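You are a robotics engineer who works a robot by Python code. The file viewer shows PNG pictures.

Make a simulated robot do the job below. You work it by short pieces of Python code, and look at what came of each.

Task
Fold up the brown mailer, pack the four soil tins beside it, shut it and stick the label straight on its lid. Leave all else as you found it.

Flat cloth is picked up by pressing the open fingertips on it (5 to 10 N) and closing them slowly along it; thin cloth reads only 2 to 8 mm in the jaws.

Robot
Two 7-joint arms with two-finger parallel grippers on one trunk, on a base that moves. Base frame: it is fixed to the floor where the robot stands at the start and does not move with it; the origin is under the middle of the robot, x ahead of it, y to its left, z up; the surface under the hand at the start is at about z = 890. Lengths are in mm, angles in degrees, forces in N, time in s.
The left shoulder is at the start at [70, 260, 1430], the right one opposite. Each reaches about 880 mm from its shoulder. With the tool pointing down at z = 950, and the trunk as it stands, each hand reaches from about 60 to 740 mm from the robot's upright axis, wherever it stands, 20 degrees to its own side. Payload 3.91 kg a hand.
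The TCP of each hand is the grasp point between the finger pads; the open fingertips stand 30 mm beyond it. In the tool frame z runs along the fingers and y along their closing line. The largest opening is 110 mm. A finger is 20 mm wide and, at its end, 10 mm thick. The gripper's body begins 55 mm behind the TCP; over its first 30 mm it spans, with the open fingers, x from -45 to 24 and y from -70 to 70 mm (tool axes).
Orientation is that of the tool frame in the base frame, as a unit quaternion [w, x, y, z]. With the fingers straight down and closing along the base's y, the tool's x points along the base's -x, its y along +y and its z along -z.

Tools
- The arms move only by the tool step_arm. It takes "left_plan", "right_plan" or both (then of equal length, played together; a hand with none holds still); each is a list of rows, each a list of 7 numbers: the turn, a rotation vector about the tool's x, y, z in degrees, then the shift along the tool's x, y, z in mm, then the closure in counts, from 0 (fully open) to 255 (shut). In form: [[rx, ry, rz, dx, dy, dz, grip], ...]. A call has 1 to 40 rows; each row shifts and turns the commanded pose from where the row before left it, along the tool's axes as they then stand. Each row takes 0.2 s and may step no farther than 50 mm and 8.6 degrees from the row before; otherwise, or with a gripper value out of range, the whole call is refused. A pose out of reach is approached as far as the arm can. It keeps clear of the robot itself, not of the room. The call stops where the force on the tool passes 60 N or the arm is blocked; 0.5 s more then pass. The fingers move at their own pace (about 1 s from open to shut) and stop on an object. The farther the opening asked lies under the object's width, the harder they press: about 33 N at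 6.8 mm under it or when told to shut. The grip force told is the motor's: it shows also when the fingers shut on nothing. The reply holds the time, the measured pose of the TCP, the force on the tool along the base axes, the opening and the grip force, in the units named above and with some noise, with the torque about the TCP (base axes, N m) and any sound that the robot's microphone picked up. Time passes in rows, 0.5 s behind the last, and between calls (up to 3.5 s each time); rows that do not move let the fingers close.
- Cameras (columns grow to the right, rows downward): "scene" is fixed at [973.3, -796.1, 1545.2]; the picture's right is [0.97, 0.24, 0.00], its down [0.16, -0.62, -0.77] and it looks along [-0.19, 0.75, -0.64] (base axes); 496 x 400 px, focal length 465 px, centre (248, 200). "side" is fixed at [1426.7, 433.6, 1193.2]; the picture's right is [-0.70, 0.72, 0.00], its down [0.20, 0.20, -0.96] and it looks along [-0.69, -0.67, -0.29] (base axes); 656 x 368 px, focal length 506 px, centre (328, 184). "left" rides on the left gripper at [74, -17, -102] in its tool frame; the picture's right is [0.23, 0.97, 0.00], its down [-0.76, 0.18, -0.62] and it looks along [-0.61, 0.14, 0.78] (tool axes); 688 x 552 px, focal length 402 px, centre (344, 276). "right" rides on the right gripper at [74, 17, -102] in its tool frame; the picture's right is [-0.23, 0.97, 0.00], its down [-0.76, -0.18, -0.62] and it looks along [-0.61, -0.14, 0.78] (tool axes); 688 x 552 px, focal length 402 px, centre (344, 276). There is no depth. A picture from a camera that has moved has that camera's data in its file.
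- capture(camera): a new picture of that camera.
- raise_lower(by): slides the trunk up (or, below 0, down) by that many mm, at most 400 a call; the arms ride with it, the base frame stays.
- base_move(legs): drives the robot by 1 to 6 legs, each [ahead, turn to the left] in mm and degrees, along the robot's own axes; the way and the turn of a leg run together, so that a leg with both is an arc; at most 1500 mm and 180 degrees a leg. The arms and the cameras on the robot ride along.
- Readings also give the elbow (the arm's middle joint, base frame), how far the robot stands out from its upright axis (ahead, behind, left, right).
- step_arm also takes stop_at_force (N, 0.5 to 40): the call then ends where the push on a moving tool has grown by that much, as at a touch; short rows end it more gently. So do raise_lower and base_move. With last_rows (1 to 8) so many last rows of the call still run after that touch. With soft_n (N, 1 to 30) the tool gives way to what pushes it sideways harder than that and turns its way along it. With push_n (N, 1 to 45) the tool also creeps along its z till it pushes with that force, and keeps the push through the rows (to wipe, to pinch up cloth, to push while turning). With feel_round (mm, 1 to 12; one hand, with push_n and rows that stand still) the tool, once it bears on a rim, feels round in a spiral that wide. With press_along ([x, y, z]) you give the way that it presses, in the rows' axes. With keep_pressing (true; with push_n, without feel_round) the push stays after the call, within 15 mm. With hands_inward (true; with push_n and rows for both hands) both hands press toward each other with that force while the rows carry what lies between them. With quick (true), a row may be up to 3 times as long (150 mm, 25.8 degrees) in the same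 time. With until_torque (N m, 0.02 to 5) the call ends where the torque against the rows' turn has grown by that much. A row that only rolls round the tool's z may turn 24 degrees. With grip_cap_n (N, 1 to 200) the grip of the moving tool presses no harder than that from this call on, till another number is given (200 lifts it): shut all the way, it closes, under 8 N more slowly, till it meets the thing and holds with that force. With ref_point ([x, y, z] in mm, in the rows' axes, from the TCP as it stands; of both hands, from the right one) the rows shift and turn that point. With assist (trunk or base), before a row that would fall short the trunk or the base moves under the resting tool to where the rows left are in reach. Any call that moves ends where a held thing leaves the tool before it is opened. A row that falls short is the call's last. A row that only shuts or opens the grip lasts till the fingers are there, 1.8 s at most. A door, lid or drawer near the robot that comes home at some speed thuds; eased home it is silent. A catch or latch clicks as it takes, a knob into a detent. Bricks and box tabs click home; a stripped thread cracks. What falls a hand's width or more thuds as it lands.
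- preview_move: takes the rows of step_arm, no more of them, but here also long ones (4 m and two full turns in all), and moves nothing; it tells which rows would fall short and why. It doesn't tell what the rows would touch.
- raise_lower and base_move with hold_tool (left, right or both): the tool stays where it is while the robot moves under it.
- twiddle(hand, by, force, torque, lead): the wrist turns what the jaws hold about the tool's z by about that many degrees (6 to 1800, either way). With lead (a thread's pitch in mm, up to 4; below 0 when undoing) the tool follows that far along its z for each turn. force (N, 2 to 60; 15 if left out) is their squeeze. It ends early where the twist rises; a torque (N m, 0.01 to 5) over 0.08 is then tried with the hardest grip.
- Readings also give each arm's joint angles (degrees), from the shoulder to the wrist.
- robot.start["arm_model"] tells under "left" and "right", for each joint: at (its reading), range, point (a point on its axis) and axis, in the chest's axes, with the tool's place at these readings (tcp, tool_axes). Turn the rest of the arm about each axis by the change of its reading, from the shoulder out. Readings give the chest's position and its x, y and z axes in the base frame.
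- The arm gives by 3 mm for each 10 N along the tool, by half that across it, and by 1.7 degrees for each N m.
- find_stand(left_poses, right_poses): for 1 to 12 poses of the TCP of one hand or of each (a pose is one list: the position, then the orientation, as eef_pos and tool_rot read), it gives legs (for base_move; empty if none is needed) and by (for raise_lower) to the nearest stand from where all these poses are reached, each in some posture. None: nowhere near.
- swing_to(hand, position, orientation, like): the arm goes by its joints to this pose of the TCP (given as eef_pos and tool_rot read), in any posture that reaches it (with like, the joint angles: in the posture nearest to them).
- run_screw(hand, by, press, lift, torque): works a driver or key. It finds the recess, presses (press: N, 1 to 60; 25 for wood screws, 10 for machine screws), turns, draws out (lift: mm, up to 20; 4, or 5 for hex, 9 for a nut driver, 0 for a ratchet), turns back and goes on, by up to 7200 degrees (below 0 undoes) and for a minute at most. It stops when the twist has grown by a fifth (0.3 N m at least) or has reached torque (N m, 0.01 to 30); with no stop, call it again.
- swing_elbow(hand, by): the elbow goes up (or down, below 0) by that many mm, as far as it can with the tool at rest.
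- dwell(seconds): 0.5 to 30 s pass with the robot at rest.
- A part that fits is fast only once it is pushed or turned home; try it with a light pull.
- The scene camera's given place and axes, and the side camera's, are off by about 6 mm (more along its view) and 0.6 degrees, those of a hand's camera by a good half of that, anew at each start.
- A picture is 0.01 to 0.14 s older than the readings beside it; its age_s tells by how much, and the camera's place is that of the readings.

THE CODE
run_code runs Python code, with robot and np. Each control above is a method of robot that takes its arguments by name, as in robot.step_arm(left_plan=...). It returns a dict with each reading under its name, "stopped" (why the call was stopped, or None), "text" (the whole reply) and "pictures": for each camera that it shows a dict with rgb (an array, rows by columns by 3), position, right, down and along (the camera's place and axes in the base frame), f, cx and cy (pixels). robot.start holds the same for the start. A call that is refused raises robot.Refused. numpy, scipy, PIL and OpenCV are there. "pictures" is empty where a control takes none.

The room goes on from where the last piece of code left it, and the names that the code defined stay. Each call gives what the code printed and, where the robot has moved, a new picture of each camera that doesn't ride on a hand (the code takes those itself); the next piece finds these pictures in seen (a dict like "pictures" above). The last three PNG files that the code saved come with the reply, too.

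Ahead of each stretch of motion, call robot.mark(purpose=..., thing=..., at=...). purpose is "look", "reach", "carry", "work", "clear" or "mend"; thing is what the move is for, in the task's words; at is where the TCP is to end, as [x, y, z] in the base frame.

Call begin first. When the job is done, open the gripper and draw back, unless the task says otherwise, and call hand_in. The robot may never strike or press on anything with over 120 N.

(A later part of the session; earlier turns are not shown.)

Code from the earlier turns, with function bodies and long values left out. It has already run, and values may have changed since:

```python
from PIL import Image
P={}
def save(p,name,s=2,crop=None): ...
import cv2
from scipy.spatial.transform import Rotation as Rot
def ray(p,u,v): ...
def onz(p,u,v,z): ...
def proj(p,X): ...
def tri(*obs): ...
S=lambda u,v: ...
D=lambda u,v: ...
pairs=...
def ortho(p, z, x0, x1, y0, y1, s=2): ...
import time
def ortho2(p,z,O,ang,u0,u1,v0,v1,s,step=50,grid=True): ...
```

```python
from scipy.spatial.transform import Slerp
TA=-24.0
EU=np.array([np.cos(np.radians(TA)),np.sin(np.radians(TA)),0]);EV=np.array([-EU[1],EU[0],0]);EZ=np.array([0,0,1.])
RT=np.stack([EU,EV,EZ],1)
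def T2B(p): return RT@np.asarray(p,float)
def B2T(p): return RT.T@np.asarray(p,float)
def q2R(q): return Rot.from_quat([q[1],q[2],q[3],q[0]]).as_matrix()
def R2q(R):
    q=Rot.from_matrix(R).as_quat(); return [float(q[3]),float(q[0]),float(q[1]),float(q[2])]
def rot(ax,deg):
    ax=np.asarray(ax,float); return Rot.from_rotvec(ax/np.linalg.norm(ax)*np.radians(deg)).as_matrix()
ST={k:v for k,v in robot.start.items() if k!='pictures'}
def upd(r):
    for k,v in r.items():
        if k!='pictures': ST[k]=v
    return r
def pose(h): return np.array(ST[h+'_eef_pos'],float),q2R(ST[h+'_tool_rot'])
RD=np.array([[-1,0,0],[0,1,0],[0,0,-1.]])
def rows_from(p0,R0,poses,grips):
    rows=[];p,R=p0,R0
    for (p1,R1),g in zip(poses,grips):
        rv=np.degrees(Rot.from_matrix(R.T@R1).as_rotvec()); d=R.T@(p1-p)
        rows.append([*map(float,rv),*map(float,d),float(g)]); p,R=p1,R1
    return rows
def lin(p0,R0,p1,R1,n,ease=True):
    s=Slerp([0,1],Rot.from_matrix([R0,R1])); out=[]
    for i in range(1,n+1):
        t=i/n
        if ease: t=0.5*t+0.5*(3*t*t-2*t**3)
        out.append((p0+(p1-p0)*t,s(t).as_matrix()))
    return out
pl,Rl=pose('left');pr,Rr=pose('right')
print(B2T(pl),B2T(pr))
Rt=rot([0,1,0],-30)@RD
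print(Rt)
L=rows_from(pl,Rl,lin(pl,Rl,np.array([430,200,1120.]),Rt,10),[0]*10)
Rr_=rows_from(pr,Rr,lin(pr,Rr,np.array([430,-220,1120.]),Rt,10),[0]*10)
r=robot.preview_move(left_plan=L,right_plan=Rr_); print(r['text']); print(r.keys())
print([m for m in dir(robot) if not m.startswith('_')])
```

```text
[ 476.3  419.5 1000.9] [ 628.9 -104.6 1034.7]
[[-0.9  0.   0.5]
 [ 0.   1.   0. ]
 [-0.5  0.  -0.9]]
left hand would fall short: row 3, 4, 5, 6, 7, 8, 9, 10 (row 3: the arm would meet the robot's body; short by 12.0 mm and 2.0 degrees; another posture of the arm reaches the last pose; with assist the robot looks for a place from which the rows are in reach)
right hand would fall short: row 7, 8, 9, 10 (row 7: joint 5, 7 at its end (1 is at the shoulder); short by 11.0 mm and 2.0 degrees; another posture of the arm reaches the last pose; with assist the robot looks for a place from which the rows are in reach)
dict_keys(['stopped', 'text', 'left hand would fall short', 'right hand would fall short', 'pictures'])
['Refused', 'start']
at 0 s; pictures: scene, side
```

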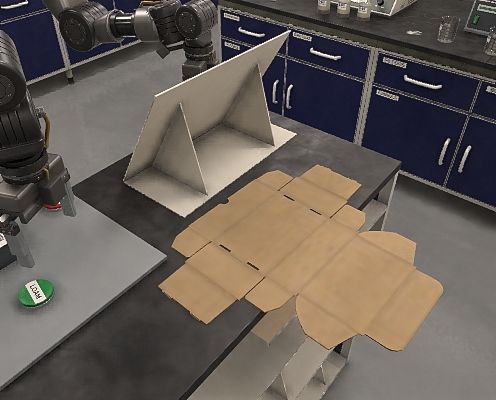

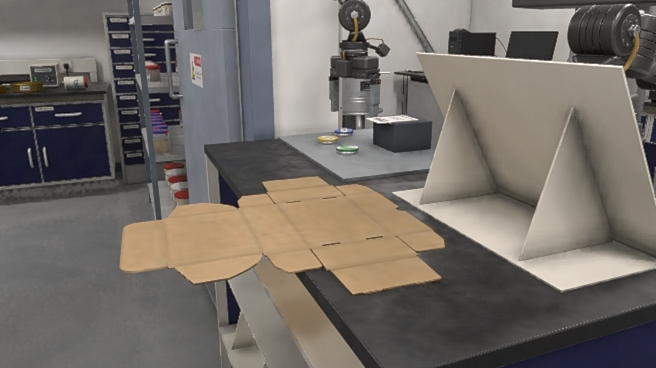

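```python
from scipy.optimize import least_squares
AM=robot.start['arm_model']
def fk(h,q,all=False):
    m=AM[h];R=np.eye(3);t=np.zeros(3);pts=[]
    for i in range(7):
        a=np.array(m['axis'][i]);a=a/np.linalg.norm(a);p=np.array(m['point'][i])
        pts.append(R@p+t)
        Ri=Rot.from_rotvec(a*np.radians(q[i]-m['at'][i])).as_matrix()
        t=t+R@(p-Ri@p);R=R@Ri
    TA_=np.array(m['tool_axes']).T
    u,_,vt=np.linalg.svd(TA_);TA_=u@vt
    if all: return R@np.array(m['tcp'])+t,R@TA_,np.array(pts)
    return R@np.array(m['tcp'])+t,R@TA_
def ik(h,p,R,q0,w=0.02,fix=None,margin=0):
    rg=np.array(AM[h]['range']);lo=rg[:,0]+margin;hi=rg[:,1]-margin
    q0=np.clip(q0,lo+1e-3,hi-1e-3)
    def f(q):
        pp,RR=fk(h,q)
        e=[*(pp-p),*(np.degrees(Rot.from_matrix(R.T@RR).as_rotvec())*3),*(w*(q-q0))]
        if fix: e.append((q[fix[0]]-fix[1])*1.0)
        return e
    s=least_squares(f,q0,bounds=(lo,hi),xtol=1e-6,ftol=1e-6,max_nfev=60)
    return s.x,float(np.linalg.norm(s.fun[:6]))
def margin(h,q):
    rg=np.array(AM[h]['range']); return float(np.min(np.minimum(q-rg[:,0],rg[:,1]-q)))
def family(h,p,R,seeds=None):
    out=[]
    rng=np.random.default_rng(0);rg=np.array(AM[h]['range'])
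    for k in range(25):
        q0=rng.uniform(rg[:,0],rg[:,1])*0.7
        q,e=ik(h,p,R,q0,w=0.003)
        if e<1: out.append(q)
    out.sort(key=lambda q:q[1])
    return out
t0=time.time()
for h,p,R in [('left',[430,200,-310],Rt),('right',[430,-220,-310],Rt),('left',[450,120,-350],RD)]:
    print(h,p)
    for q in family(h,np.array(p,float),R): print(q,round(margin(h,q)),fk(h,q,True)[2][3])
print(time.time()-t0)
```

```text
left [430, 200, -310]
[   5.1  -23.    13.5  138.8  -39.  -113.    14.1] 0 [ 130.8  119.1 -347. ]
[   5.1  -23.    13.5  138.8  -39.  -113.    14.1] 0 [ 130.8  119.1 -347. ]
[   4.    -6.8   -3.4  138.6  -19.1 -114.    17.6] 1 [ 127.   213.4 -372.3]
[   4.3   -3.9   -6.4  138.6  -15.5 -114.1   18.2] 1 [ 129.   231.1 -373.8]
[   7.9   10.1  -21.2  138.5    2.1 -114.3   21.4] 1 [ 149.6  315.7 -366.9]
[  10.    14.8  -26.9  138.5    8.4 -114.2   22.6] 1 [ 161.   343.6 -358.9]
[  12.6   19.3  -32.7  138.5   14.5 -114.1   23.7] 1 [ 174.1  369.3 -348.3]
[  95.8   19.9 -120.3  140.2  -84.   -43.8 -145.7] 0 [434.4 363.7  21.6]
[  47.9   38.4  -89.4  139.3   59.9 -111.3   31.3] 4 [ 304.3  471.3 -211.1]
right [430, -220, -310]
[   5.9  -23.    17.2  139.4  -34.9 -112.7    7.1] 0 [ 135.4 -120.5 -346.8]
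[   5.6  -21.9   15.9  139.4  -33.5 -112.8    7.4] 1 [ 133.9 -126.9 -349.6]
[   3.8   -9.5    2.7  139.2  -18.5 -113.5   10.4] 2 [ 125.7 -199.1 -370.5]
[   6.3    9.4  -16.5  139.1    4.1 -113.8   15.1] 1 [ 140.2 -313.1 -369.2]
[   7.4   12.8  -20.3  139.1    8.4 -113.8   16. ] 1 [ 146.4 -333.3 -364.5]
[   8.6   15.8  -23.8  139.2   12.1 -113.7   16.8] 1 [ 152.7 -350.7 -359.1]
[   9.2   17.1  -25.3  139.2   13.8 -113.7   17.1] 1 [ 155.8 -358.2 -356.4]
[  94.7   25.2 -118.8  141.   -84.   -44.9 -150.6] 0 [ 423.7 -396.6   14.2]
left [450, 120, -350]
[ 105.8    7.3 -135.   111.5  -44.8    0.6 -172. ] 0 [439.5 286.7  81.8]
[ 105.8    7.3 -135.   111.5  -44.8    0.6 -172. ] 0 [439.5 286.7  81.8]
11.021761655807495
at 0 s; pictures: none, as the robot has not moved
```

```python
_K={}
for h in AM:
    m=AM[h];A=np.array(m['axis'],float);A/=np.linalg.norm(A,axis=1)[:,None]
    Ks=[np.array([[0,-a[2],a[1]],[a[2],0,-a[0]],[-a[1],a[0],0]]) for a in A]
    u,_,vt=np.linalg.svd(np.array(m['tool_axes']).T)
    _K[h]=(A,Ks,[k@k for k in Ks],np.array(m['point'],float),np.array(m['at'],float),np.array(m['tcp'],float),u@vt,np.array(m['range'],float))
I3=np.eye(3)
def fk(h,q,all=False):
    A,Ks,K2,Pt,at,tcp,T0,rg=_K[h];R=I3;t=np.zeros(3);pts=np.zeros((7,3));ax=np.zeros((7,3))
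    th=np.radians(np.asarray(q)-at);s=np.sin(th);c=1-np.cos(th)
    for i in range(7):
        pts[i]=R@Pt[i]+t;ax[i]=R@A[i]
        R=R@(I3+s[i]*Ks[i]+c[i]*K2[i]);t=pts[i]-R@Pt[i]
    if all: return R@tcp+t,R@T0,pts,ax
    return R@tcp+t,R@T0
def logR(R):
    v=np.array([R[2,1]-R[1,2],R[0,2]-R[2,0],R[1,0]-R[0,1]])/2;s=np.linalg.norm(v);c=(np.trace(R)-1)/2
    if s<1e-6: return v if c>0 else Rot.from_matrix(R).as_rotvec()
    return v/s*np.arctan2(s,c)
def ik(h,p,R,q0,center=0.0,fix=None,it=60):
    rg=_K[h][7];q=np.clip(np.array(q0,float),rg[:,0],rg[:,1]);mid=rg.mean(1);half=(rg[:,1]-rg[:,0])/2
    for k in range(it):
        pp,RR,pts,ax=fk(h,q,True)
        e=np.r_[p-pp,logR(R@RR.T)*200]
        J=np.vstack([np.cross(ax,pp-pts).T,ax.T*200])*np.pi/180
        if fix: 
            row=np.zeros(7);row[fix[0]]=3;J=np.vstack([J,row]);e=np.r_[e,3*(fix[1]-q[fix[0]])]
        free=np.ones(7,bool)
        for _ in range(3):
            Jf=J*free;Pinv=Jf.T@np.linalg.inv(Jf@Jf.T+0.02*np.eye(len(e)));dq=Pinv@e
            if center:
                x=(q-mid)/half;g=-center*np.sign(x)*np.abs(x)**5*free;dq=dq+g-Pinv@(Jf@g)
            b=((q<=rg[:,0]+1e-6)&(dq<0))|((q>=rg[:,1]-1e-6)&(dq>0))
            if not (b&free).any(): break
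            free&=~b
        m=np.abs(dq).max()
        if m>15: dq*=15/m
        q=np.clip(q+dq,rg[:,0],rg[:,1])
        if m<0.02: break
    pp,RR=fk(h,q)
    return q,float(np.linalg.norm(np.r_[p-pp,logR(R@RR.T)*200]))
def family(h,p,R,js=range(0,-141,-15)):
    out=[];q=np.array([30,30,-40,90,-30,-70,50.])
    for j3 in js:
        best=None
        for q0 in [q,np.array([20,10,j3,90,0,-90,10.]),np.array([70,40,j3,90,-70,-20,120.]),np.array([70,40,j3,90,40,-70,-20.])]:
            qq,e=ik(h,np.array(p,float),R,q0,fix=(2,j3))
            if e<1: best=qq;break
        if best is not None: out.append(best);q=best
    return out
t0=time.time()
R45=rot([0,1,0],-45)@RD
for h,p,R in [('left',[470,260,-330],R45),('right',[470,-260,-330],R45),('left',[450,30,-500],RD),('left',[450,250,-500],RD),('right',[450,-100,-430],RD)]:
    print(h,p)
    for q in family(h,p,R): print(q,round(margin(h,q)),fk(h,q,True)[2][3])
print(time.time()-t0)
```

```text
left [470, 260, -330]
[ -2.5   0.    0.  134.4  -0.3 -86.9   0.4] 10 [  84.4  260.5 -379.3]
[ -0.7  14.5 -15.  134.4  16.8 -86.8   3.9] 10 [  95.3  347.3 -368.6]
[  4.3  26.6 -30.  134.4  32.2 -86.6   7. ] 10 [ 122.4  416.1 -342.1]
[ 11.7  35.5 -45.  134.5  45.3 -86.3   9.5] 10 [ 156.   462.2 -309.7]
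[ 20.5  41.3 -60.  134.6  56.4 -86.   11.5] 9 [ 190.2  490.1 -277.1]
[ 30.3  44.7 -75.  134.7  66.3 -85.7  13.1] 9 [ 223.1  505.1 -246.3]
[ 40.5  45.9 -90.  134.8  75.6 -85.3  14.5] 8 [ 255.   510.7 -217. ]
[  50.7   45.4 -105.   134.9   84.   -84.9   16.5] 0 [ 286.6  508.9 -187.8]
right [470, -260, -330]
[ -2.5  -0.    0.  134.3   0.1 -86.9  -0.1] 10 [  84.6 -259.9 -379.3]
[ -0.7  14.5 -15.  134.4  17.3 -86.8   3.4] 10 [  95.5 -346.7 -368.6]
[  4.3  26.6 -30.  134.4  32.7 -86.6   6.6] 10 [ 122.6 -415.5 -342.2]
[ 11.7  35.5 -45.  134.5  45.8 -86.3   9.1] 9 [ 156.2 -461.6 -309.8]
[ 20.5  41.3 -60.  134.6  56.9 -86.   11.1] 9 [ 190.3 -489.5 -277.2]
[ 30.3  44.7 -75.  134.7  66.7 -85.7  12.7] 9 [ 223.2 -504.6 -246.4]
[ 40.5  45.9 -90.  134.8  76.  -85.4  14. ] 8 [ 255.2 -510.2 -217.1]
[  50.7   45.5 -105.   134.9   84.   -84.9   16.5] 0 [ 286.5 -508.8 -187.6]
left [450, 30, -500]
[  17.1  -20.3   -0.    77.7  -73.8 -110.2   79. ] 3 [ 203.6  129.  -330. ]
[  13.7  -13.9  -15.    85.   -38.8 -105.2   55.9] 9 [ 185.1  161.6 -347.9]
[  14.1   -8.5  -30.    87.5   -0.4 -103.9   31.5] 11 [ 186.4  189.3 -354.2]
[  18.7   -5.3  -45.    84.9   39.1 -105.2    6.3] 10 [ 210.9  203.8 -347.8]
[  27.    -4.8  -60.    76.5   77.9 -111.3  -19.3] 4 [ 253.5  201.7 -326.9]
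[ 59.7   3.8 -90.   75.9 -79.9 -28.6 159.5] 4 [ 397.6  254.3 -191.2]
[  67.7    2.5 -105.    78.8  -70.   -18.8  165.9] 6 [ 417.6  246.7 -151.4]
left [450, 250, -500]
[   6.8   -1.    -0.   100.4   -3.3 -107.2    3.2] 8 [ 145.1  253.9 -372. ]
[   8.4    6.5  -15.    99.6   27.9 -108.1  -12.7] 7 [ 154.6  294.9 -368.3]
[  13.3   13.   -30.    96.7   56.6 -111.4  -27.1] 4 [ 181.5  330.3 -355.9]
[ 51.1  34.4 -75.   92.4 -82.  -31.6 141.5] 2 [ 331.1  449.2 -200.2]
[ 59.5  35.1 -90.   94.1 -73.2 -25.8 145.2] 11 [ 351.9  452.4 -166.1]
[  67.9   34.  -105.    95.7  -64.   -20.7  149.3] 20 [ 373.   447.  -131.4]
[  76.1   31.  -120.    97.1  -54.2  -16.1  154.1] 18 [394.3 432.1 -96.3]
[  83.4   25.9 -135.    98.3  -43.   -12.1  159.7] 12 [414.9 405.8 -61.7]
right [450, -100, -430]
0.8253438472747803
at 0 s; pictures: none, as the robot has not moved
```

```python
def bestfam(h,p,R):
    res={'A':None,'B':None}
    for j3 in range(30,-141,-15):
        for q0 in [np.array([20,10,j3,80,0,-90,10.]),np.array([70,30,j3,80,-60,-20,120.]),np.array([70,30,j3,80,-60,-20,-20.]),np.array([20,10,j3,80,0,-90,120.]),np.array([20,10,j3,80,0,-90,-120.])]:
            q,e=ik(h,np.array(p,float),R,q0,fix=(2,j3),it=25)
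            if e<1:
                el=fk(h,q,True)[2][3]
                if abs(el[1])<215 and el[0]<300: continue
                b='A' if q[5]<-60 else 'B'
                if res[b] is None or margin(h,q)>margin(h,res[b]): res[b]=q
    return res
def Rw(yaw=0,fwd=0,side=0): # side>0: tool points to +Y
    return rot([0,1,0],-fwd)@rot([1,0,0],side)@rot([0,0,1],yaw)@RD
for X0 in (480,550,620):
  print('X0',X0)
  for nm,p,R in [('ctr',[0,20,30],Rw()),('ctr hi',[0,20,150],Rw()),('ctr y-90',[0,20,30],Rw(-90)),('side',[0,245,30],Rw(-90,0,-20)),('side hi',[0,110,150],Rw(-90,0,-40)),('in',[0,90,40],Rw(-90,0,15)),('front',[135,0,30],Rw(0,-5)),('near',[-120,0,100],Rw(0,30))]:
    r=bestfam('left',np.array(p)+[X0,0,897-1430],R)
    print('  ',nm,{k:(None if v is None else (np.round(v).astype(int).tolist(),round(margin('left',v)))) for k,v in r.items()})
```

```text
X0 480
   ctr {'A': None, 'B': ([68, 0, -105, 69, -69, -15, 160], 12)}
   ctr hi {'A': None, 'B': ([100, -8, -135, 92, -43, 9, -171], 1)}
   ctr y-90 {'A': None, 'B': ([75, -3, -120, 72, -58, -6, 78], 20)}
   side {'A': ([16, -2, 0, 87, 56, -112, -143], 3), 'B': ([67, 41, -105, 89, -45, -3, 43], 39)}
   side hi {'A': None, 'B': ([75, 38, -105, 103, -34, 3, 59], 41)}
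   in {'A': ([24, 0, -45, 82, 16, -111, -64], 4), 'B': ([82, -8, -135, 75, -61, 2, 87], 12)}
   front {'A': None, 'B': None}
   near {'A': ([24, 10, -75, 116, -12, -104, 87], 11), 'B': None}
X0 550
   ctr {'A': ([45, -9, -30, 41, -72, -74, 99], 12), 'B': ([69, -7, -105, 45, -67, -6, 144], 16)}
   ctr hi {'A': None, 'B': ([83, -2, -105, 67, -74, 0, 160], 10)}
   ctr y-90 {'A': ([45, -9, -30, 41, -72, -74, 9], 12), 'B': ([69, -7, -105, 45, -67, -6, 54], 16)}
   side {'A': ([26, -8, 15, 74, 30, -103, -129], 12), 'B': ([69, 33, -105, 71, -47, 8, 38], 37)}
   side hi {'A': None, 'B': ([77, 32, -105, 87, -35, 14, 56], 42)}
   in {'A': ([48, -8, -30, 37, -84, -87, 19], 0), 'B': ([74, -9, -120, 47, -72, -2, 61], 12)}
   front {'A': None, 'B': None}
   near {'A': ([29, 10, -75, 108, 11, -98, 64], 17), 'B': ([88, -19, -135, 104, -65, -37, -144], 4)}
X0 620
   ctr {'A': ([45, -19, -15, 32, 13, -80, 11], 4), 'B': None}
   ctr hi {'A': ([62, -13, -15, 26, -77, -83, 96], 7), 'B': ([85, -13, -120, 38, -67, 19, 146], 10)}
   ctr y-90 {'A': ([45, -19, -15, 32, 13, -80, -79], 4), 'B': None}
   side {'A': ([45, 7, 15, 33, -64, -75, -43], 20), 'B': ([69, 20, -105, 42, -52, 21, 27], 32)}
   side hi {'A': ([44, -16, 15, 62, 55, -112, -143], 3), 'B': ([78, 24, -105, 66, -38, 26, 50], 42)}
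   in {'A': ([52, -10, -30, 28, -38, -83, -27], 13), 'B': None}
   front {'A': None, 'B': None}
   near {'A': ([27, 5, -60, 98, 4, -92, 57], 23), 'B': ([89, -14, -135, 94, -55, -32, -161], 9)}
at 0 s; pictures: none, as the robot has not moved
```

```python
for uv in [(1488,232),(660,8)]: print(B2T(onz(P['scene'],uv[0]/3,uv[1]/3,896)))
for uv in [(211,250)]: print(B2T(onz(P['scene'],uv[0]/3,uv[1]/3,0)))
pl,Rl=pose('left');pr,Rr=pose('right')
def mid_curve(p0,R0,p1,R1,n,bulge):
    o=lin(p0,R0,p1,R1,n);L=np.linalg.norm(p1-p0)
    return [(p+np.array(bulge)*4*(np.linalg.norm(p-p0)/L)*(1-np.linalg.norm(p-p0)/L),R) for p,R in o]
R40=rot([0,1,0],-40)@RD
Lp=mid_curve(pl,Rl,np.array([465,270,1090.]),R40,10,[-10,25,0])
Rp=mid_curve(pr,Rr,np.array([400,-300,1110.]),Rw(45),10,[0,0,20])
L=rows_from(pl,Rl,Lp,[0]*10);Rr_=rows_from(pr,Rr,Rp,[0]*10)
r=robot.preview_move(left_plan=L,right_plan=Rr_); print(r['text'])
for p,R in Lp: print(B2T(p+R@[0,-60,30]),B2T(p+R@[0,60,30]))
```

```text
[ 971.1 1269.6  896. ]
[-237.8 1309.4  896. ]
[-1841.8  1398.4     0. ]
left hand would fall short: row 3, 4, 5, 6, 7, 8 (row 3: the arm would meet the robot's body; short by 11.0 mm and 2.0 degrees; another posture of the arm reaches the last pose; with assist the robot looks for a place from which the rows are in reach)
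[487.  370.9 976.5] [438.  480.4 976.7]
[469.2 378.2 984.5] [420.2 487.7 984.7]
[449.2 385.5 994.3] [400.3 495.1 994.5]
[ 429.1  391.7 1005.4] [ 380.1  501.2 1005.5]
[ 410.1  395.8 1017.2] [ 361.2  505.4 1017.3]
[ 393.5  397.7 1029.3] [ 344.6  507.2 1029.3]
[ 379.8  397.2 1040.9] [ 330.9  506.8 1041. ]
[ 369.3  395.  1051.5] [ 320.4  504.6 1051.6]
[ 361.7  391.9 1060.5] [ 312.9  501.5 1060.5]
[ 357.   388.8 1067. ] [ 308.2  498.4 1067. ]
at 0 s; pictures: scene, side
```

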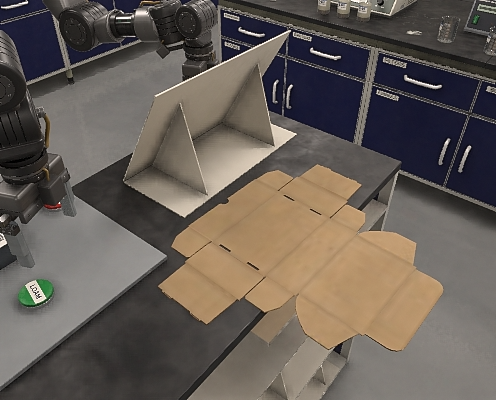

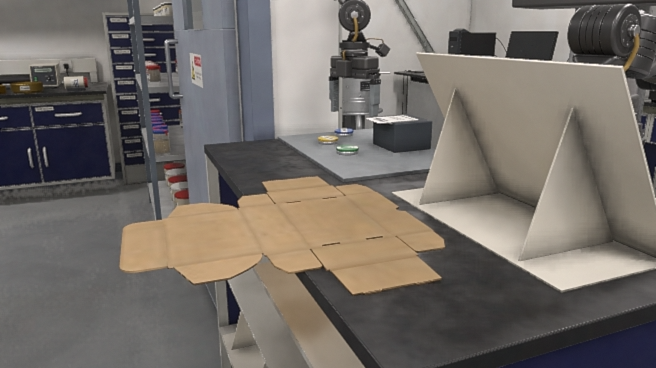

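```python
def onv(p,u,v,vv):
    o,d=ray(p,u,v);o=B2T(o);d=B2T(d);return o+d*(vv-o[1])/d[1]
for vv in (-3000,-3150,-3300): print(onv(P['side'],265/2.5,232/2.5,vv),onv(P['side'],280/2.5,445/2.5,vv))
for vv in (1400,1550,1700): print(onv(P['scene'],1488/3,232/3,vv),onv(P['scene'],1488/3,632/3,vv))
for tgt,b,tilt in [([465,300,1090],[0,60,0],40),([500,300,1090],[10,50,0],40),([500,320,1090],[20,40,-10],40)]:
    Lp=mid_curve(pl,Rl,np.array(tgt,float),rot([0,1,0],-tilt)@RD,10,b)
    L=rows_from(pl,Rl,Lp,[0]*10)
    r=robot.preview_move(left_plan=L); print(r['text'])
    print([B2T(p+R@[0,-60,30]).round().tolist() for p,R in Lp[:5]])
```

```text
[ 1240.9 -3000.    786.1] [ 1272.3 -3000.    156.4]
[ 1245.2 -3150.    770.8] [ 1277.8 -3150.    117.3]
[ 1249.5 -3300.    755.4] [ 1283.3 -3300.     78.2]
[ 951.3 1400.   843.1] [1121.9 1400.   320.1]
[ 928.7 1550.   782.3] [1114. 1550.  214.]
[ 906.  1700.   721.5] [1106.1 1700.   107.8]
left hand would fall short: row 3, 4, 5, 6, 7, 8, 9, 10 (row 3: the arm would meet the robot's body; short by 20.0 mm and 3.0 degrees; another posture of the arm reaches the last pose; with assist the robot looks for a place from which the rows are in reach)
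[[485.0, 381.0, 977.0], [465.0, 401.0, 985.0], [442.0, 420.0, 994.0], [420.0, 436.0, 1005.0], [399.0, 446.0, 1017.0]]
left hand would fall short: row 6 (row 6: the arm would meet the robot's body; short by 10.0 mm and 2.0 degrees; another posture of the arm reaches the last pose; with assist the robot looks for a place from which the rows are in reach)
[[490.0, 381.0, 977.0], [476.0, 401.0, 985.0], [461.0, 420.0, 994.0], [444.0, 436.0, 1005.0], [428.0, 448.0, 1017.0]]
left hand would fall short: row 8 (row 8: the arm would meet the robot's body; short by 11.0 mm and 2.0 degrees; another posture of the arm reaches the last pose; with assist the robot looks for a place from which the rows are in reach)
[[493.0, 381.0, 974.0], [482.0, 401.0, 979.0], [469.0, 421.0, 987.0], [453.0, 438.0, 996.0], [437.0, 452.0, 1007.0]]
at 0 s; pictures: scene, side
```

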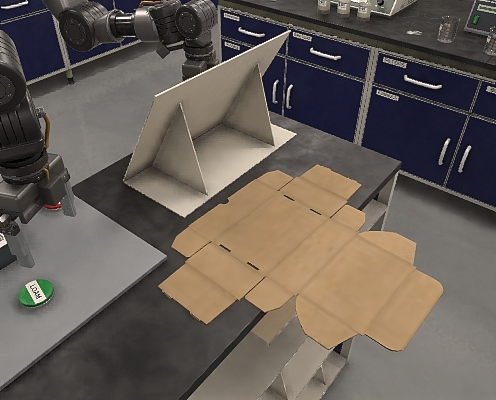

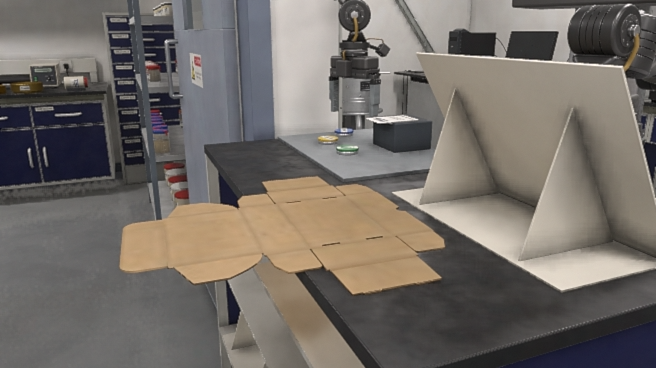

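```python
robot.mark(purpose='reach',thing='brown mailer',at=[355,190,1001])
r=upd(robot.base_move(legs=[[-250,0]]));print(r['text'])
def base():
    x,y,h=ST['robot x, y, heading'];return np.array([x,y,0.]),rot([0,0,1],h)
b,Rb=base()
tp=b+Rb@np.array([520,250,1120.]);TR=Rb@rot([0,1,0],-38)@RD
for q in family('left',np.array([520,250,1120-1430.]),rot([0,1,0],-38)@RD): print(q)
```

```text
t: 1.9
left_eef_pos: [362.3, 188.5, 999.9]
left_tool_rot: [-0.001, 0.0, 1.0, 0.001]
left_ft_force: [0.7, 0.1, -0.7]
left_wrist_torque: [0.01, -0.02, 0.0]
left_gripper_width: 110.0
left_gripper_force: 0.1
left_joint angles: [33.0, -5.1, -2.6, 73.6, -9.6, -107.1, 14.0]
left_elbow: [56.6, 225.6, 1130.2]
right_eef_pos: [289.8, -351.1, 1033.4]
right_tool_rot: [-0.002, 0.001, 1.0, 0.0]
right_ft_force: [0.2, 0.5, -0.2]
right_wrist_torque: [0.02, 0.0, -0.03]
right_gripper_width: 110.1
right_gripper_force: 0.2
right_joint angles: [72.2, 43.0, -85.1, 85.5, -81.5, -12.3, 131.0]
right_elbow: [112.8, -497.4, 1342.1]
trunk travel left (down, up): [-940.0, 0.0]
robot x, y, heading: [-245.5, 4.8, -0.1]
stands out: [653.0, 284.0, 323.0, 569.0]
chest position: [-241.8, -0.9, 1429.4]
chest axes: [[1.0, -0.0011, -0.003], [0.0011, 1.0, 0.0002], [0.003, -0.0002, 1.0]]
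[ 10.6  -0.9  -0.  126.5  -5.1 -99.2   4.6]
[ 12.3  10.8 -15.  126.5  18.3 -99.3   0.1]
[ 17.1  20.9 -30.  126.2  39.8 -99.9  -3.9]
[  24.3   28.5  -45.   125.8   58.5 -100.8   -7.1]
[  33.    33.6  -60.   125.4   74.5 -102.    -9.4]
[ 76.3  41.5 -90.  125.1 -82.  -51.3 169.7]
[  86.2   40.3 -105.   125.4  -71.6  -50.1  171. ]
[  95.7   37.2 -120.   125.7  -60.4  -49.1  172. ]
at 2 s; pictures: scene, side
```

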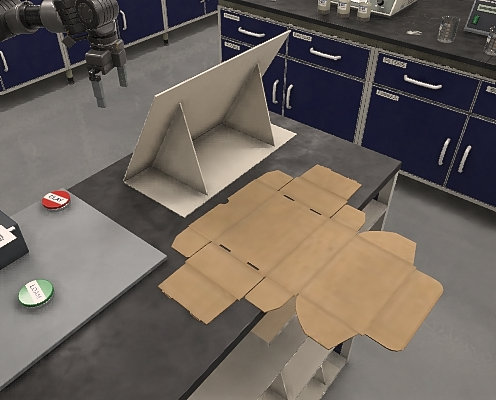

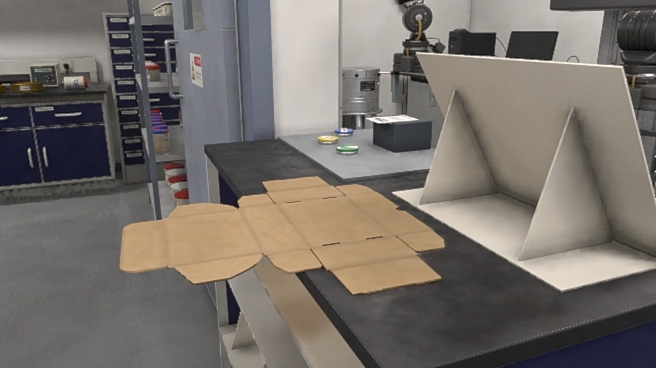

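```python
def cap(c):
    r=robot.capture(camera=c);upd(r);return r['pictures'][c]
A1={c:cap(c) for c in ['left','right','scene','side']}
save(A1['right'],'r.png',1.5);save(A1['left'],'l.png',1.5)
# hand camera model in tool frame
CAM={}
for h in ['left','right']:
    p,R=pose(h);c=A1[h]
    CAM[h]=dict(position=R.T@(c['position']-p),right=R.T@c['right'],down=R.T@c['down'],along=R.T@c['along'],f=c['f'],cx=c['cx'],cy=c['cy'])
print(CAM)
def camat(h,p,R):
    c=CAM[h];return dict(position=p+R@c['position'],right=R@c['right'],down=R@c['down'],along=R@c['along'],f=c['f'],cx=c['cx'],cy=c['cy'])
card=np.array([T2B([465,157,897]),T2B([465,580,897]),T2B([622,157,1161]),T2B([622,580,1161])])
for pos,tilt,yaw in [([560,250,1100],35,-20),([560,200,1100],30,-15),([560,250,1100],45,-20),([540,250,1060],45,-20),([560,250,1050],52,-20)]:
    R=rot([0,0,1],yaw)@rot([0,1,0],-tilt)@RD
    print(pos,tilt,yaw,proj(camat('left',b+pos,R),card).round().tolist())
    print(bestfam('left',np.array(pos)-[0,0,1430],R))
```

```text
{'left': {'position': array([  74.2,  -16.7, -103.1]), 'right': array([0.2, 1. , 0. ]), 'down': array([-0.8,  0.2, -0.6]), 'along': array([-0.6,  0.1,  0.8]), 'f': 402.5, 'cx': 344.0, 'cy': 276.0}, 'right': {'position': array([  73.3,   16.9, -104.4]), 'right': array([-0.2,  1. , -0. ]), 'down': array([-0.8, -0.2, -0.6]), 'along': array([-0.6, -0.1,  0.8]), 'f': 402.5, 'cx': 344.0, 'cy': 276.0}}
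[560, 250, 1100] 35 -20 [[108.0, 114.0], [479.0, 209.0], [80.0, 381.0], [410.0, 424.0]]
{'A': array([  18.7,   -4.1,    0. ,  114.1,   37.7, -102.1,  -54.7]), 'B': array([ 74. ,  49. , -90. , 113.3, -52. , -35.8, 119.8])}
[560, 200, 1100] 30 -15 [[123.0, 127.0], [487.0, 238.0], [65.0, 414.0], [415.0, 456.0]]
{'A': array([  20. ,    1.9,  -15. ,  112.9,   29.8, -103.3,  -27. ]), 'B': array([  86.3,   36.4, -105. ,  111.3,  -57. ,  -33.9,  142.4])}
[560, 250, 1100] 45 -20 [[107.0, 49.0], [497.0, 158.0], [101.0, 320.0], [414.0, 367.0]]
{'A': None, 'B': array([ 38.5,  46.8, -45. , 115.8, -54.9, -46.8,  95.9])}
[540, 250, 1060] 45 -20 [[112.0, 100.0], [491.0, 196.0], [105.0, 352.0], [410.0, 393.0]]
{'A': None, 'B': array([ 22.5,  40.8, -30. , 115.1, -51.6, -50.3,  80.2])}
[560, 250, 1050] 52 -20 [[92.0, 53.0], [506.0, 163.0], [105.0, 319.0], [412.0, 362.0]]
{'A': array([ 12.8,  -6.4,  30. , 108.3, -72. , -61.7,  26.4]), 'B': array([ 11.5,  30.3, -15. , 110.9, -40.5, -48. ,  54. ])}
at 2 s; pictures: r.png, l.png
```

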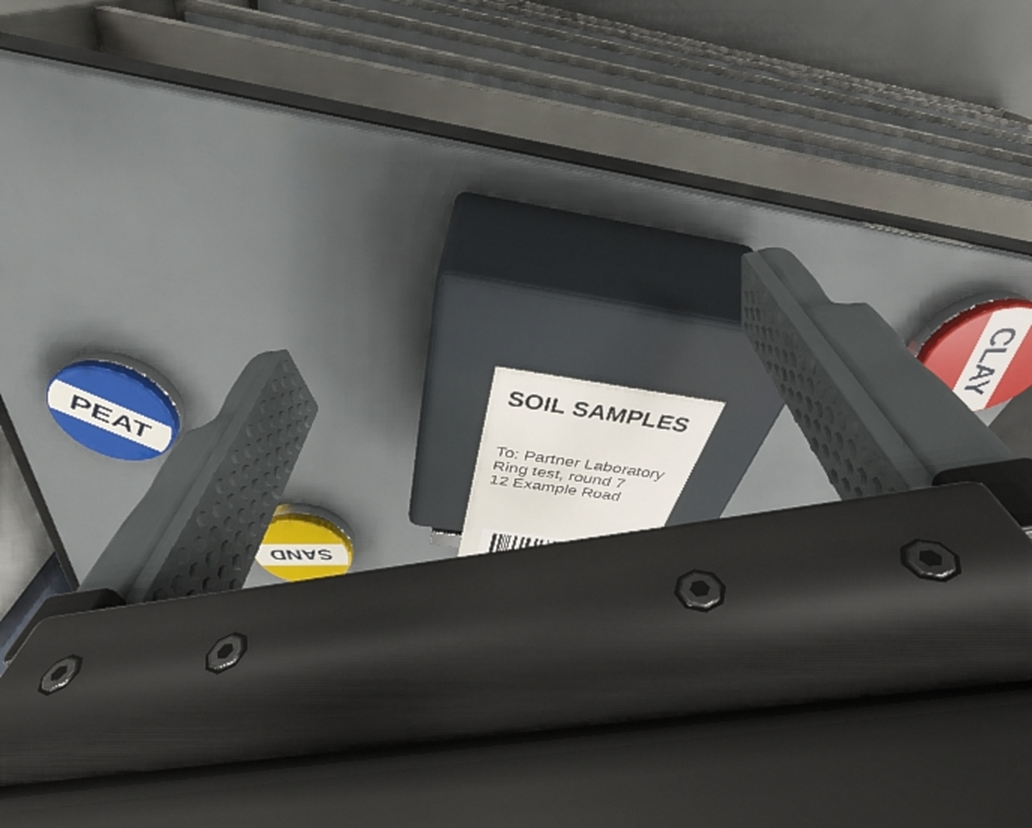

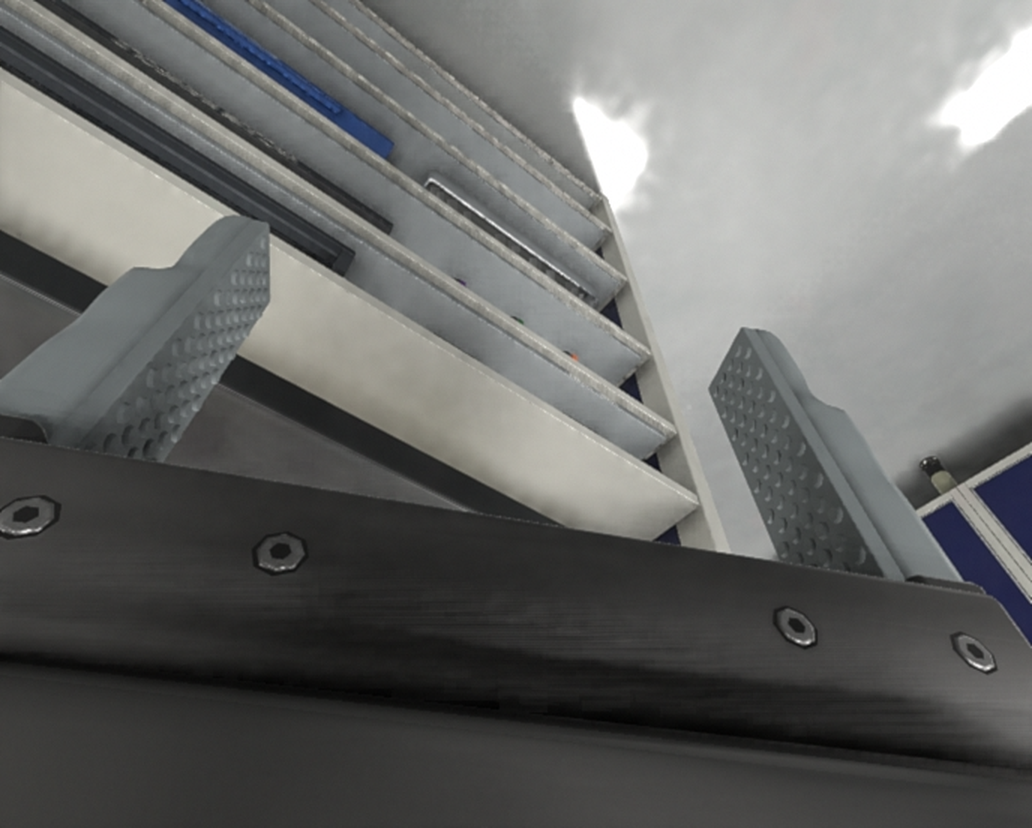

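```python
R=rot([0,0,1],-28)@rot([0,1,0],-47)@RD;pos=np.array([560,250,1100.])
print(proj(camat('left',b+pos,R),card).round().tolist())
q,e=ik('left',pos-[0,0,1430],R,[70,45,-85,113,-50,-40,115],fix=(2,-85));print(q,e,fk('left',q,True)[2][3])
robot.mark(purpose='look',thing='folding card of the mailer',at=(b+pos).tolist())
r=upd(robot.swing_to(hand='left',position=(b+pos).tolist(),orientation=R2q(R),like=q.tolist()));print(r['text'])
C1=cap('left');save(C1['rgb'][::-1,::-1],'l.png',2.2,crop=(60,130,688,552))
```

```text
[[158.0, 64.0], [550.0, 144.0], [161.0, 316.0], [462.0, 365.0]]
[ 62.6  56.3 -85.  115.3 -28.2 -34.8  92.7] 6.150591624126447e-05 [ 280.1  558.  -105.9]
t: 5.2
left_eef_pos: [314.4, 255.0, 1100.0]
left_tool_rot: [0.389, 0.222, 0.889, -0.096]
left_ft_force: [0.3, -0.8, 0.6]
left_wrist_torque: [-0.01, -0.02, 0.04]
left_gripper_width: 110.0
left_gripper_force: 0.1
left_joint angles: [60.0, 57.1, -81.7, 115.4, -28.8, -34.5, 91.3]
left_elbow: [32.2, 563.6, 1319.7]
right_eef_pos: [286.9, -350.6, 1035.3]
right_tool_rot: [0.0, 0.0, 1.0, 0.0]
right_ft_force: [0.2, -0.4, -0.1]
right_wrist_torque: [0.0, 0.03, 0.0]
right_gripper_width: 110.1
right_gripper_force: 0.1
right_joint angles: [72.1, 43.0, -85.1, 85.3, -81.4, -12.3, 130.9]
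right_elbow: [111.4, -498.2, 1338.7]
trunk travel left (down, up): [-940.0, 0.0]
robot x, y, heading: [-245.5, 4.8, -0.1]
stands out: [615.0, 284.0, 633.0, 568.0]
chest position: [-245.0, -0.7, 1430.5]
chest axes: [[1.0, -0.0012, -0.0002], [0.0012, 1.0, 0.0], [0.0002, 0.0, 1.0]]
at 5 s; pictures: scene, side, l.png
```

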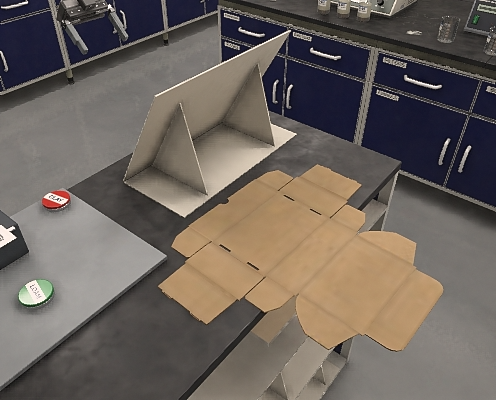

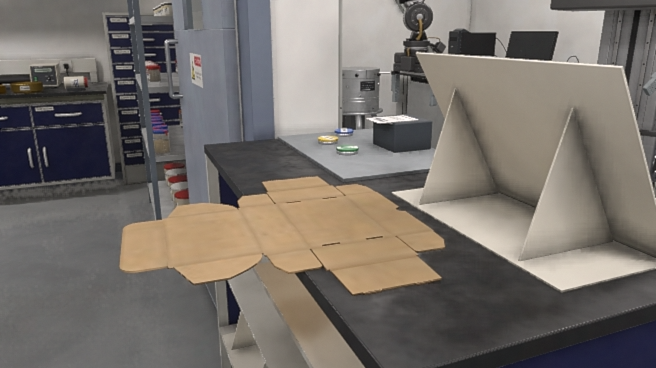

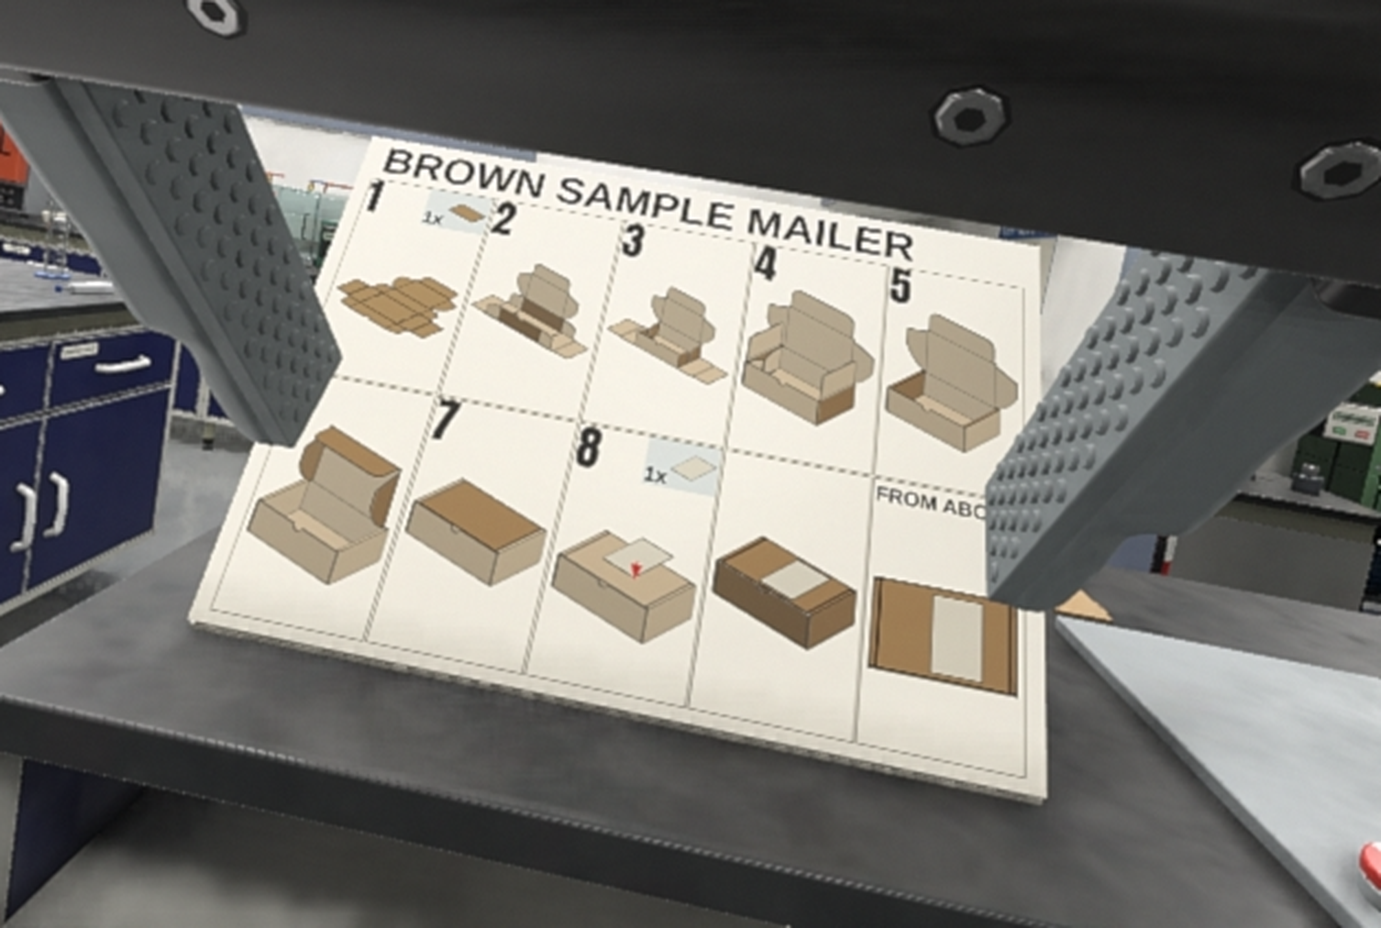

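```python
im=C1['rgb'][::-1,::-1].copy()
src=np.float32([[374,137],[1042,243],[1047,797],[190,622]])/2.2+np.float32([60,130])-0.5
H=cv2.getPerspectiveTransform(src,np.float32([[0,0],[1680,0],[1680,1220],[0,1220]]))
Image.fromarray(cv2.warpPerspective(im,H,(1680,1220),flags=cv2.INTER_CUBIC)).save('card.png')
```

```text
at 5 s; pictures: card.png
```

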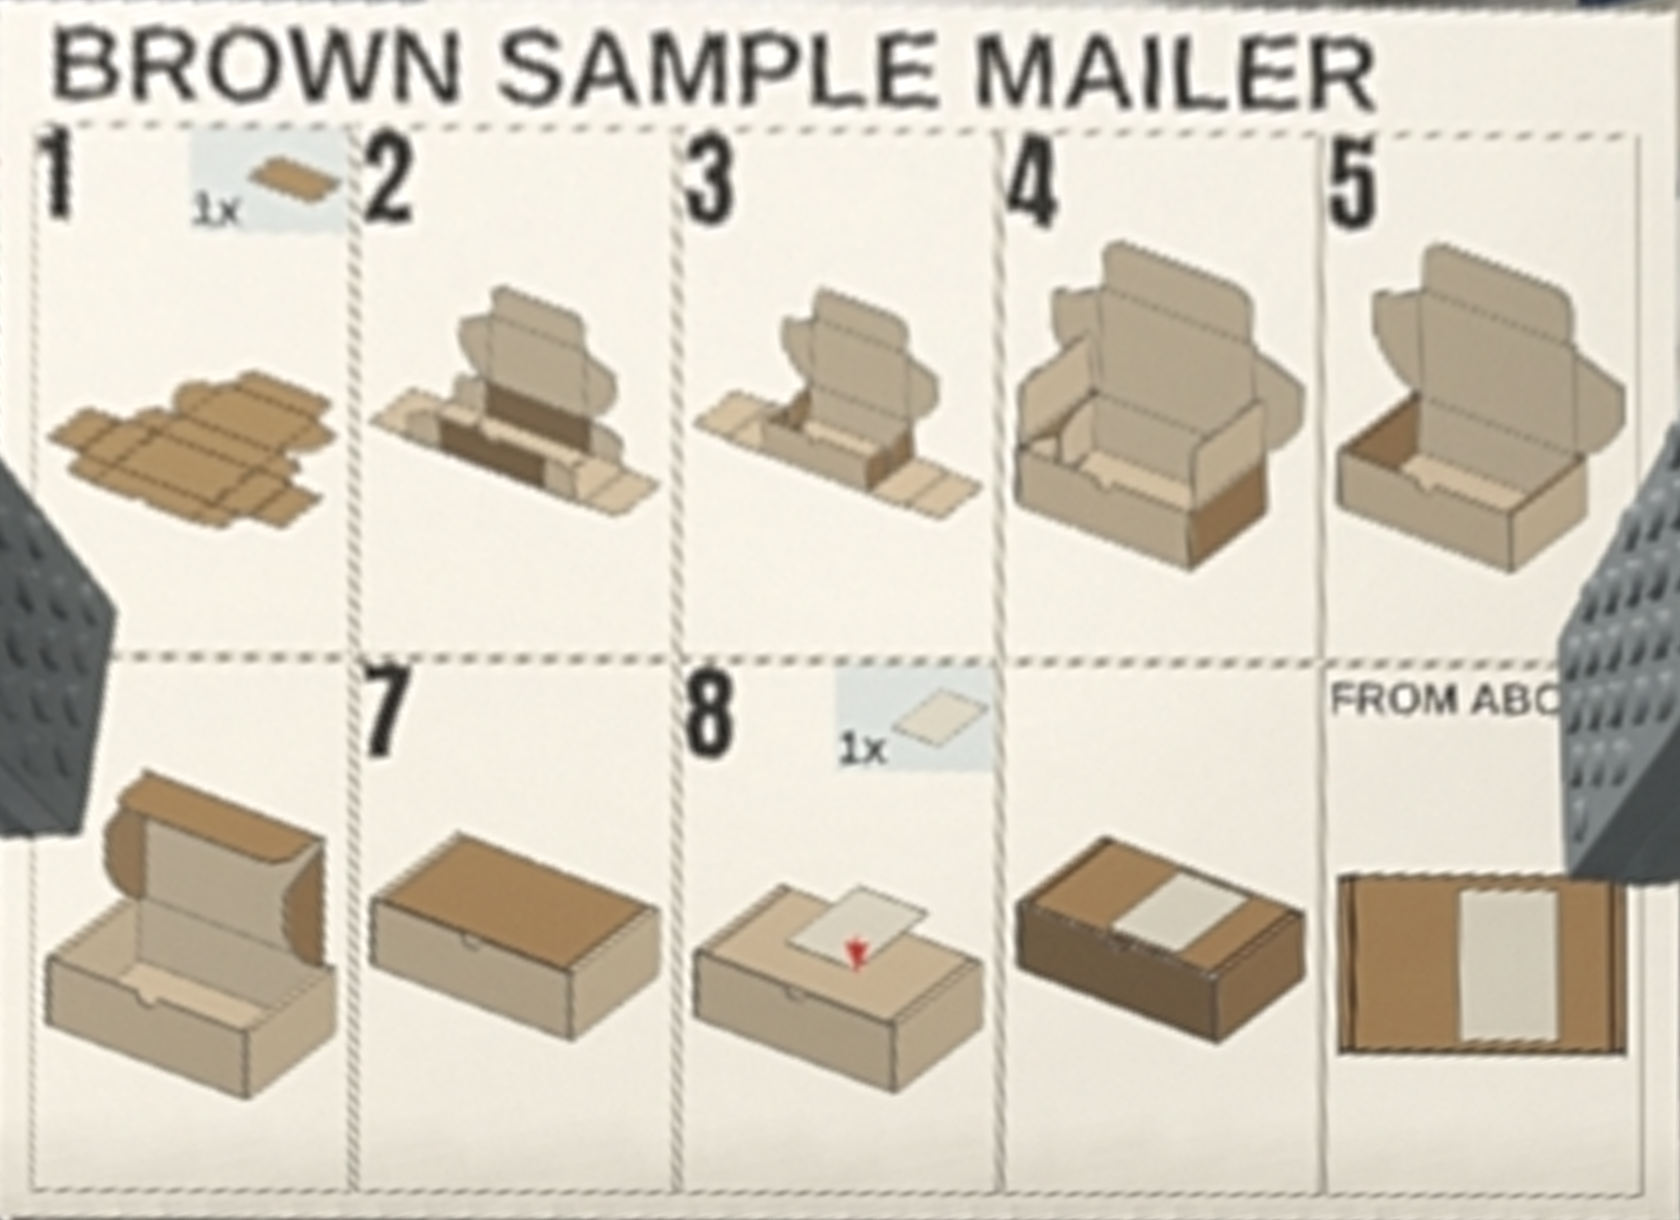

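```python
def bstate():
    x,y,h=ST['robot x, y, heading'];t=B2T([x,y,0]);return round(t[0],1),round(t[1],1),round(h-TA,1)
robot.mark(purpose='reach',thing='brown mailer',at=T2B([177,1172,1035]).tolist())
r=upd(robot.base_move(legs=[[100,66.1],[620,0]]));print(r['stopped'],bstate(),ST['stands out'])
C2=cap('left');C3=cap('right');save(C2['rgb'][::-1,::-1],'l.png',1.8,crop=(0,130,688,552));save(C3['rgb'][::-1,::-1],'r.png',1.5,crop=(0,130,688,552))
```

```text
None (np.float64(-179.0), np.float64(633.1), 90.6) [616.0, 284.0, 633.0, 568.0]
at 12 s; pictures: scene, side, l.png, r.png
```

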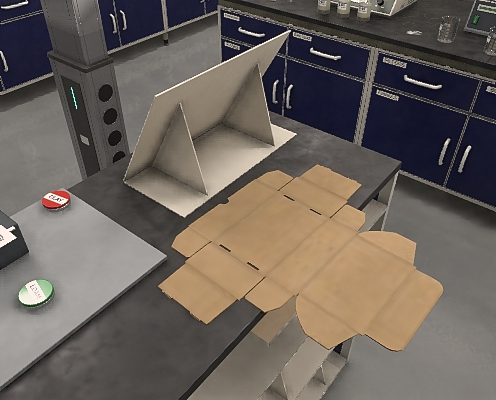

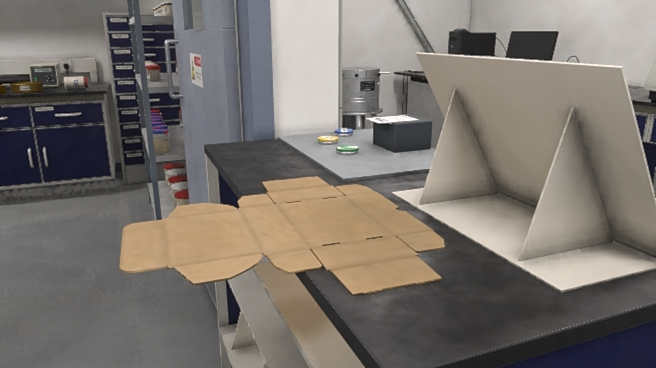

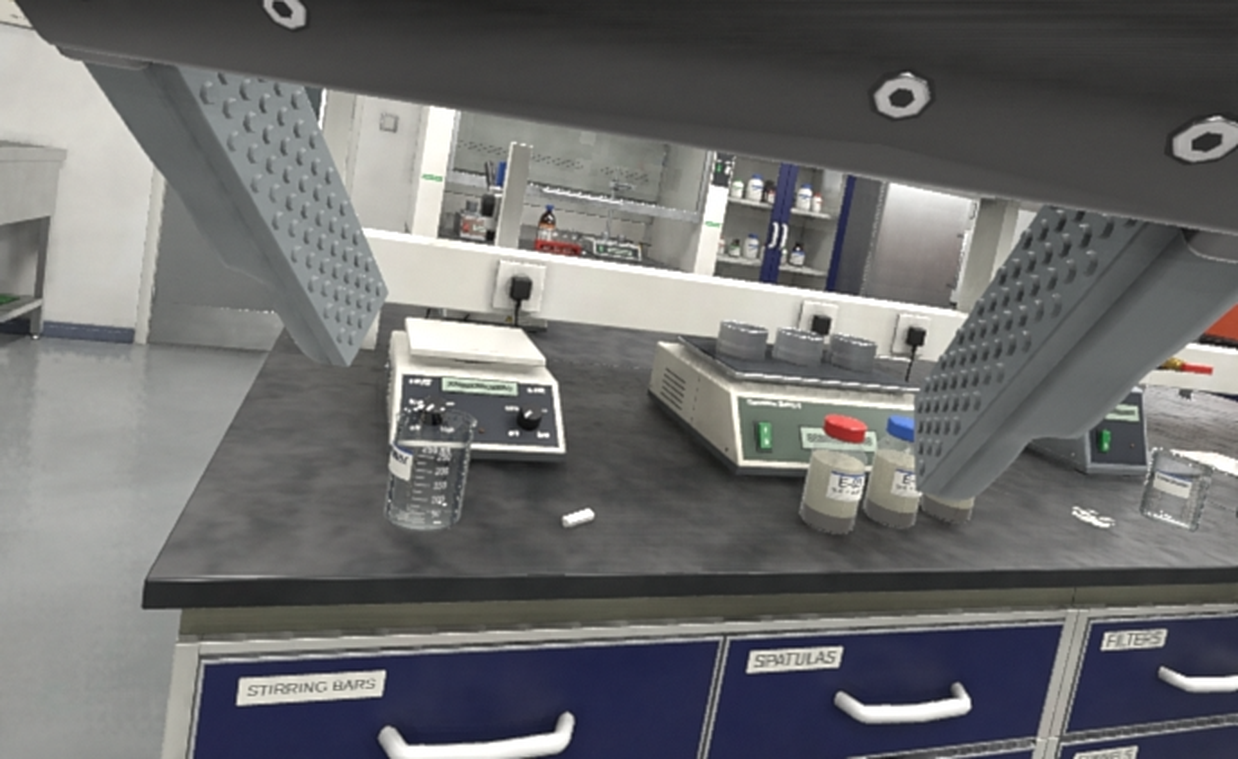

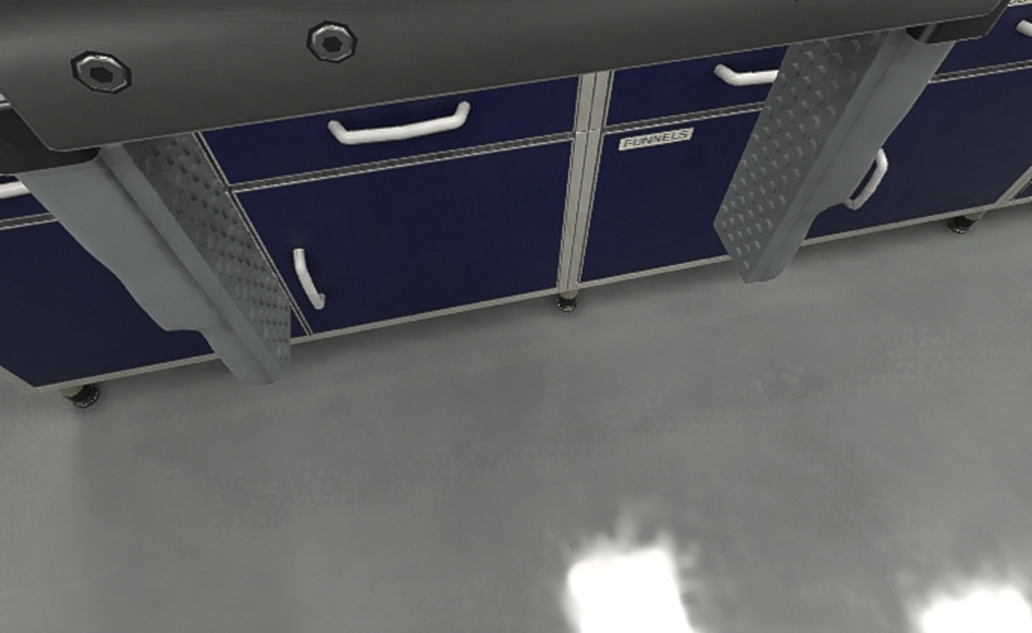

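```python
def flip(u,v,s,oy=130): return 688-u/s,552-(oy+v/s)
for uv in [(86,398),(567,304),(960,226)]: print(B2T(onz(C3,*flip(*uv,1.5),0)))
X,e=tri((C2,*flip(145,580,1.8)),S(655,3));print(B2T(X),e)
X,e=tri((C2,*flip(1093,517,1.8)),S(1243,97));print(B2T(X),e)
```

```text
[-570.2 1723.1    0. ]
[ 400.3 1724.2    0. ]
[1374.8 1728.4    0. ]
[-624.5 1731.   733.4] [2.6, 2.6]
[ 509.6 1766.1  793. ] [5.9, 5.9]
at 12 s; pictures: none, as the robot has not moved
```

```python
robot.mark(purpose='reach',thing='brown mailer',at=T2B([1250,790,1035]).tolist())
r=upd(robot.base_move(legs=[[795,-90.6],[400,0]]));print(r['stopped'],bstate(),ST['stands out'])
C2=cap('left');C3=cap('right');save(C2['rgb'][::-1,::-1],'l.png',1.8,crop=(0,130,688,552));save(C3['rgb'][::-1,::-1],'r.png',1.5,crop=(0,130,688,552))
Image.fromarray(np.maximum(ortho2(C2,0,(0,0),-24,900,4000,-1500,2200,0.3,200),ortho2(C3,0,(0,0),-24,900,4000,-1500,2200,0.3,200)*0)).save('o1.png')
```

```text
None (np.float64(741.4), np.float64(1117.1), -1.9) [614.0, 284.0, 632.0, 568.0]
at 19 s; pictures: scene, side, l.png, r.png, o1.png
```

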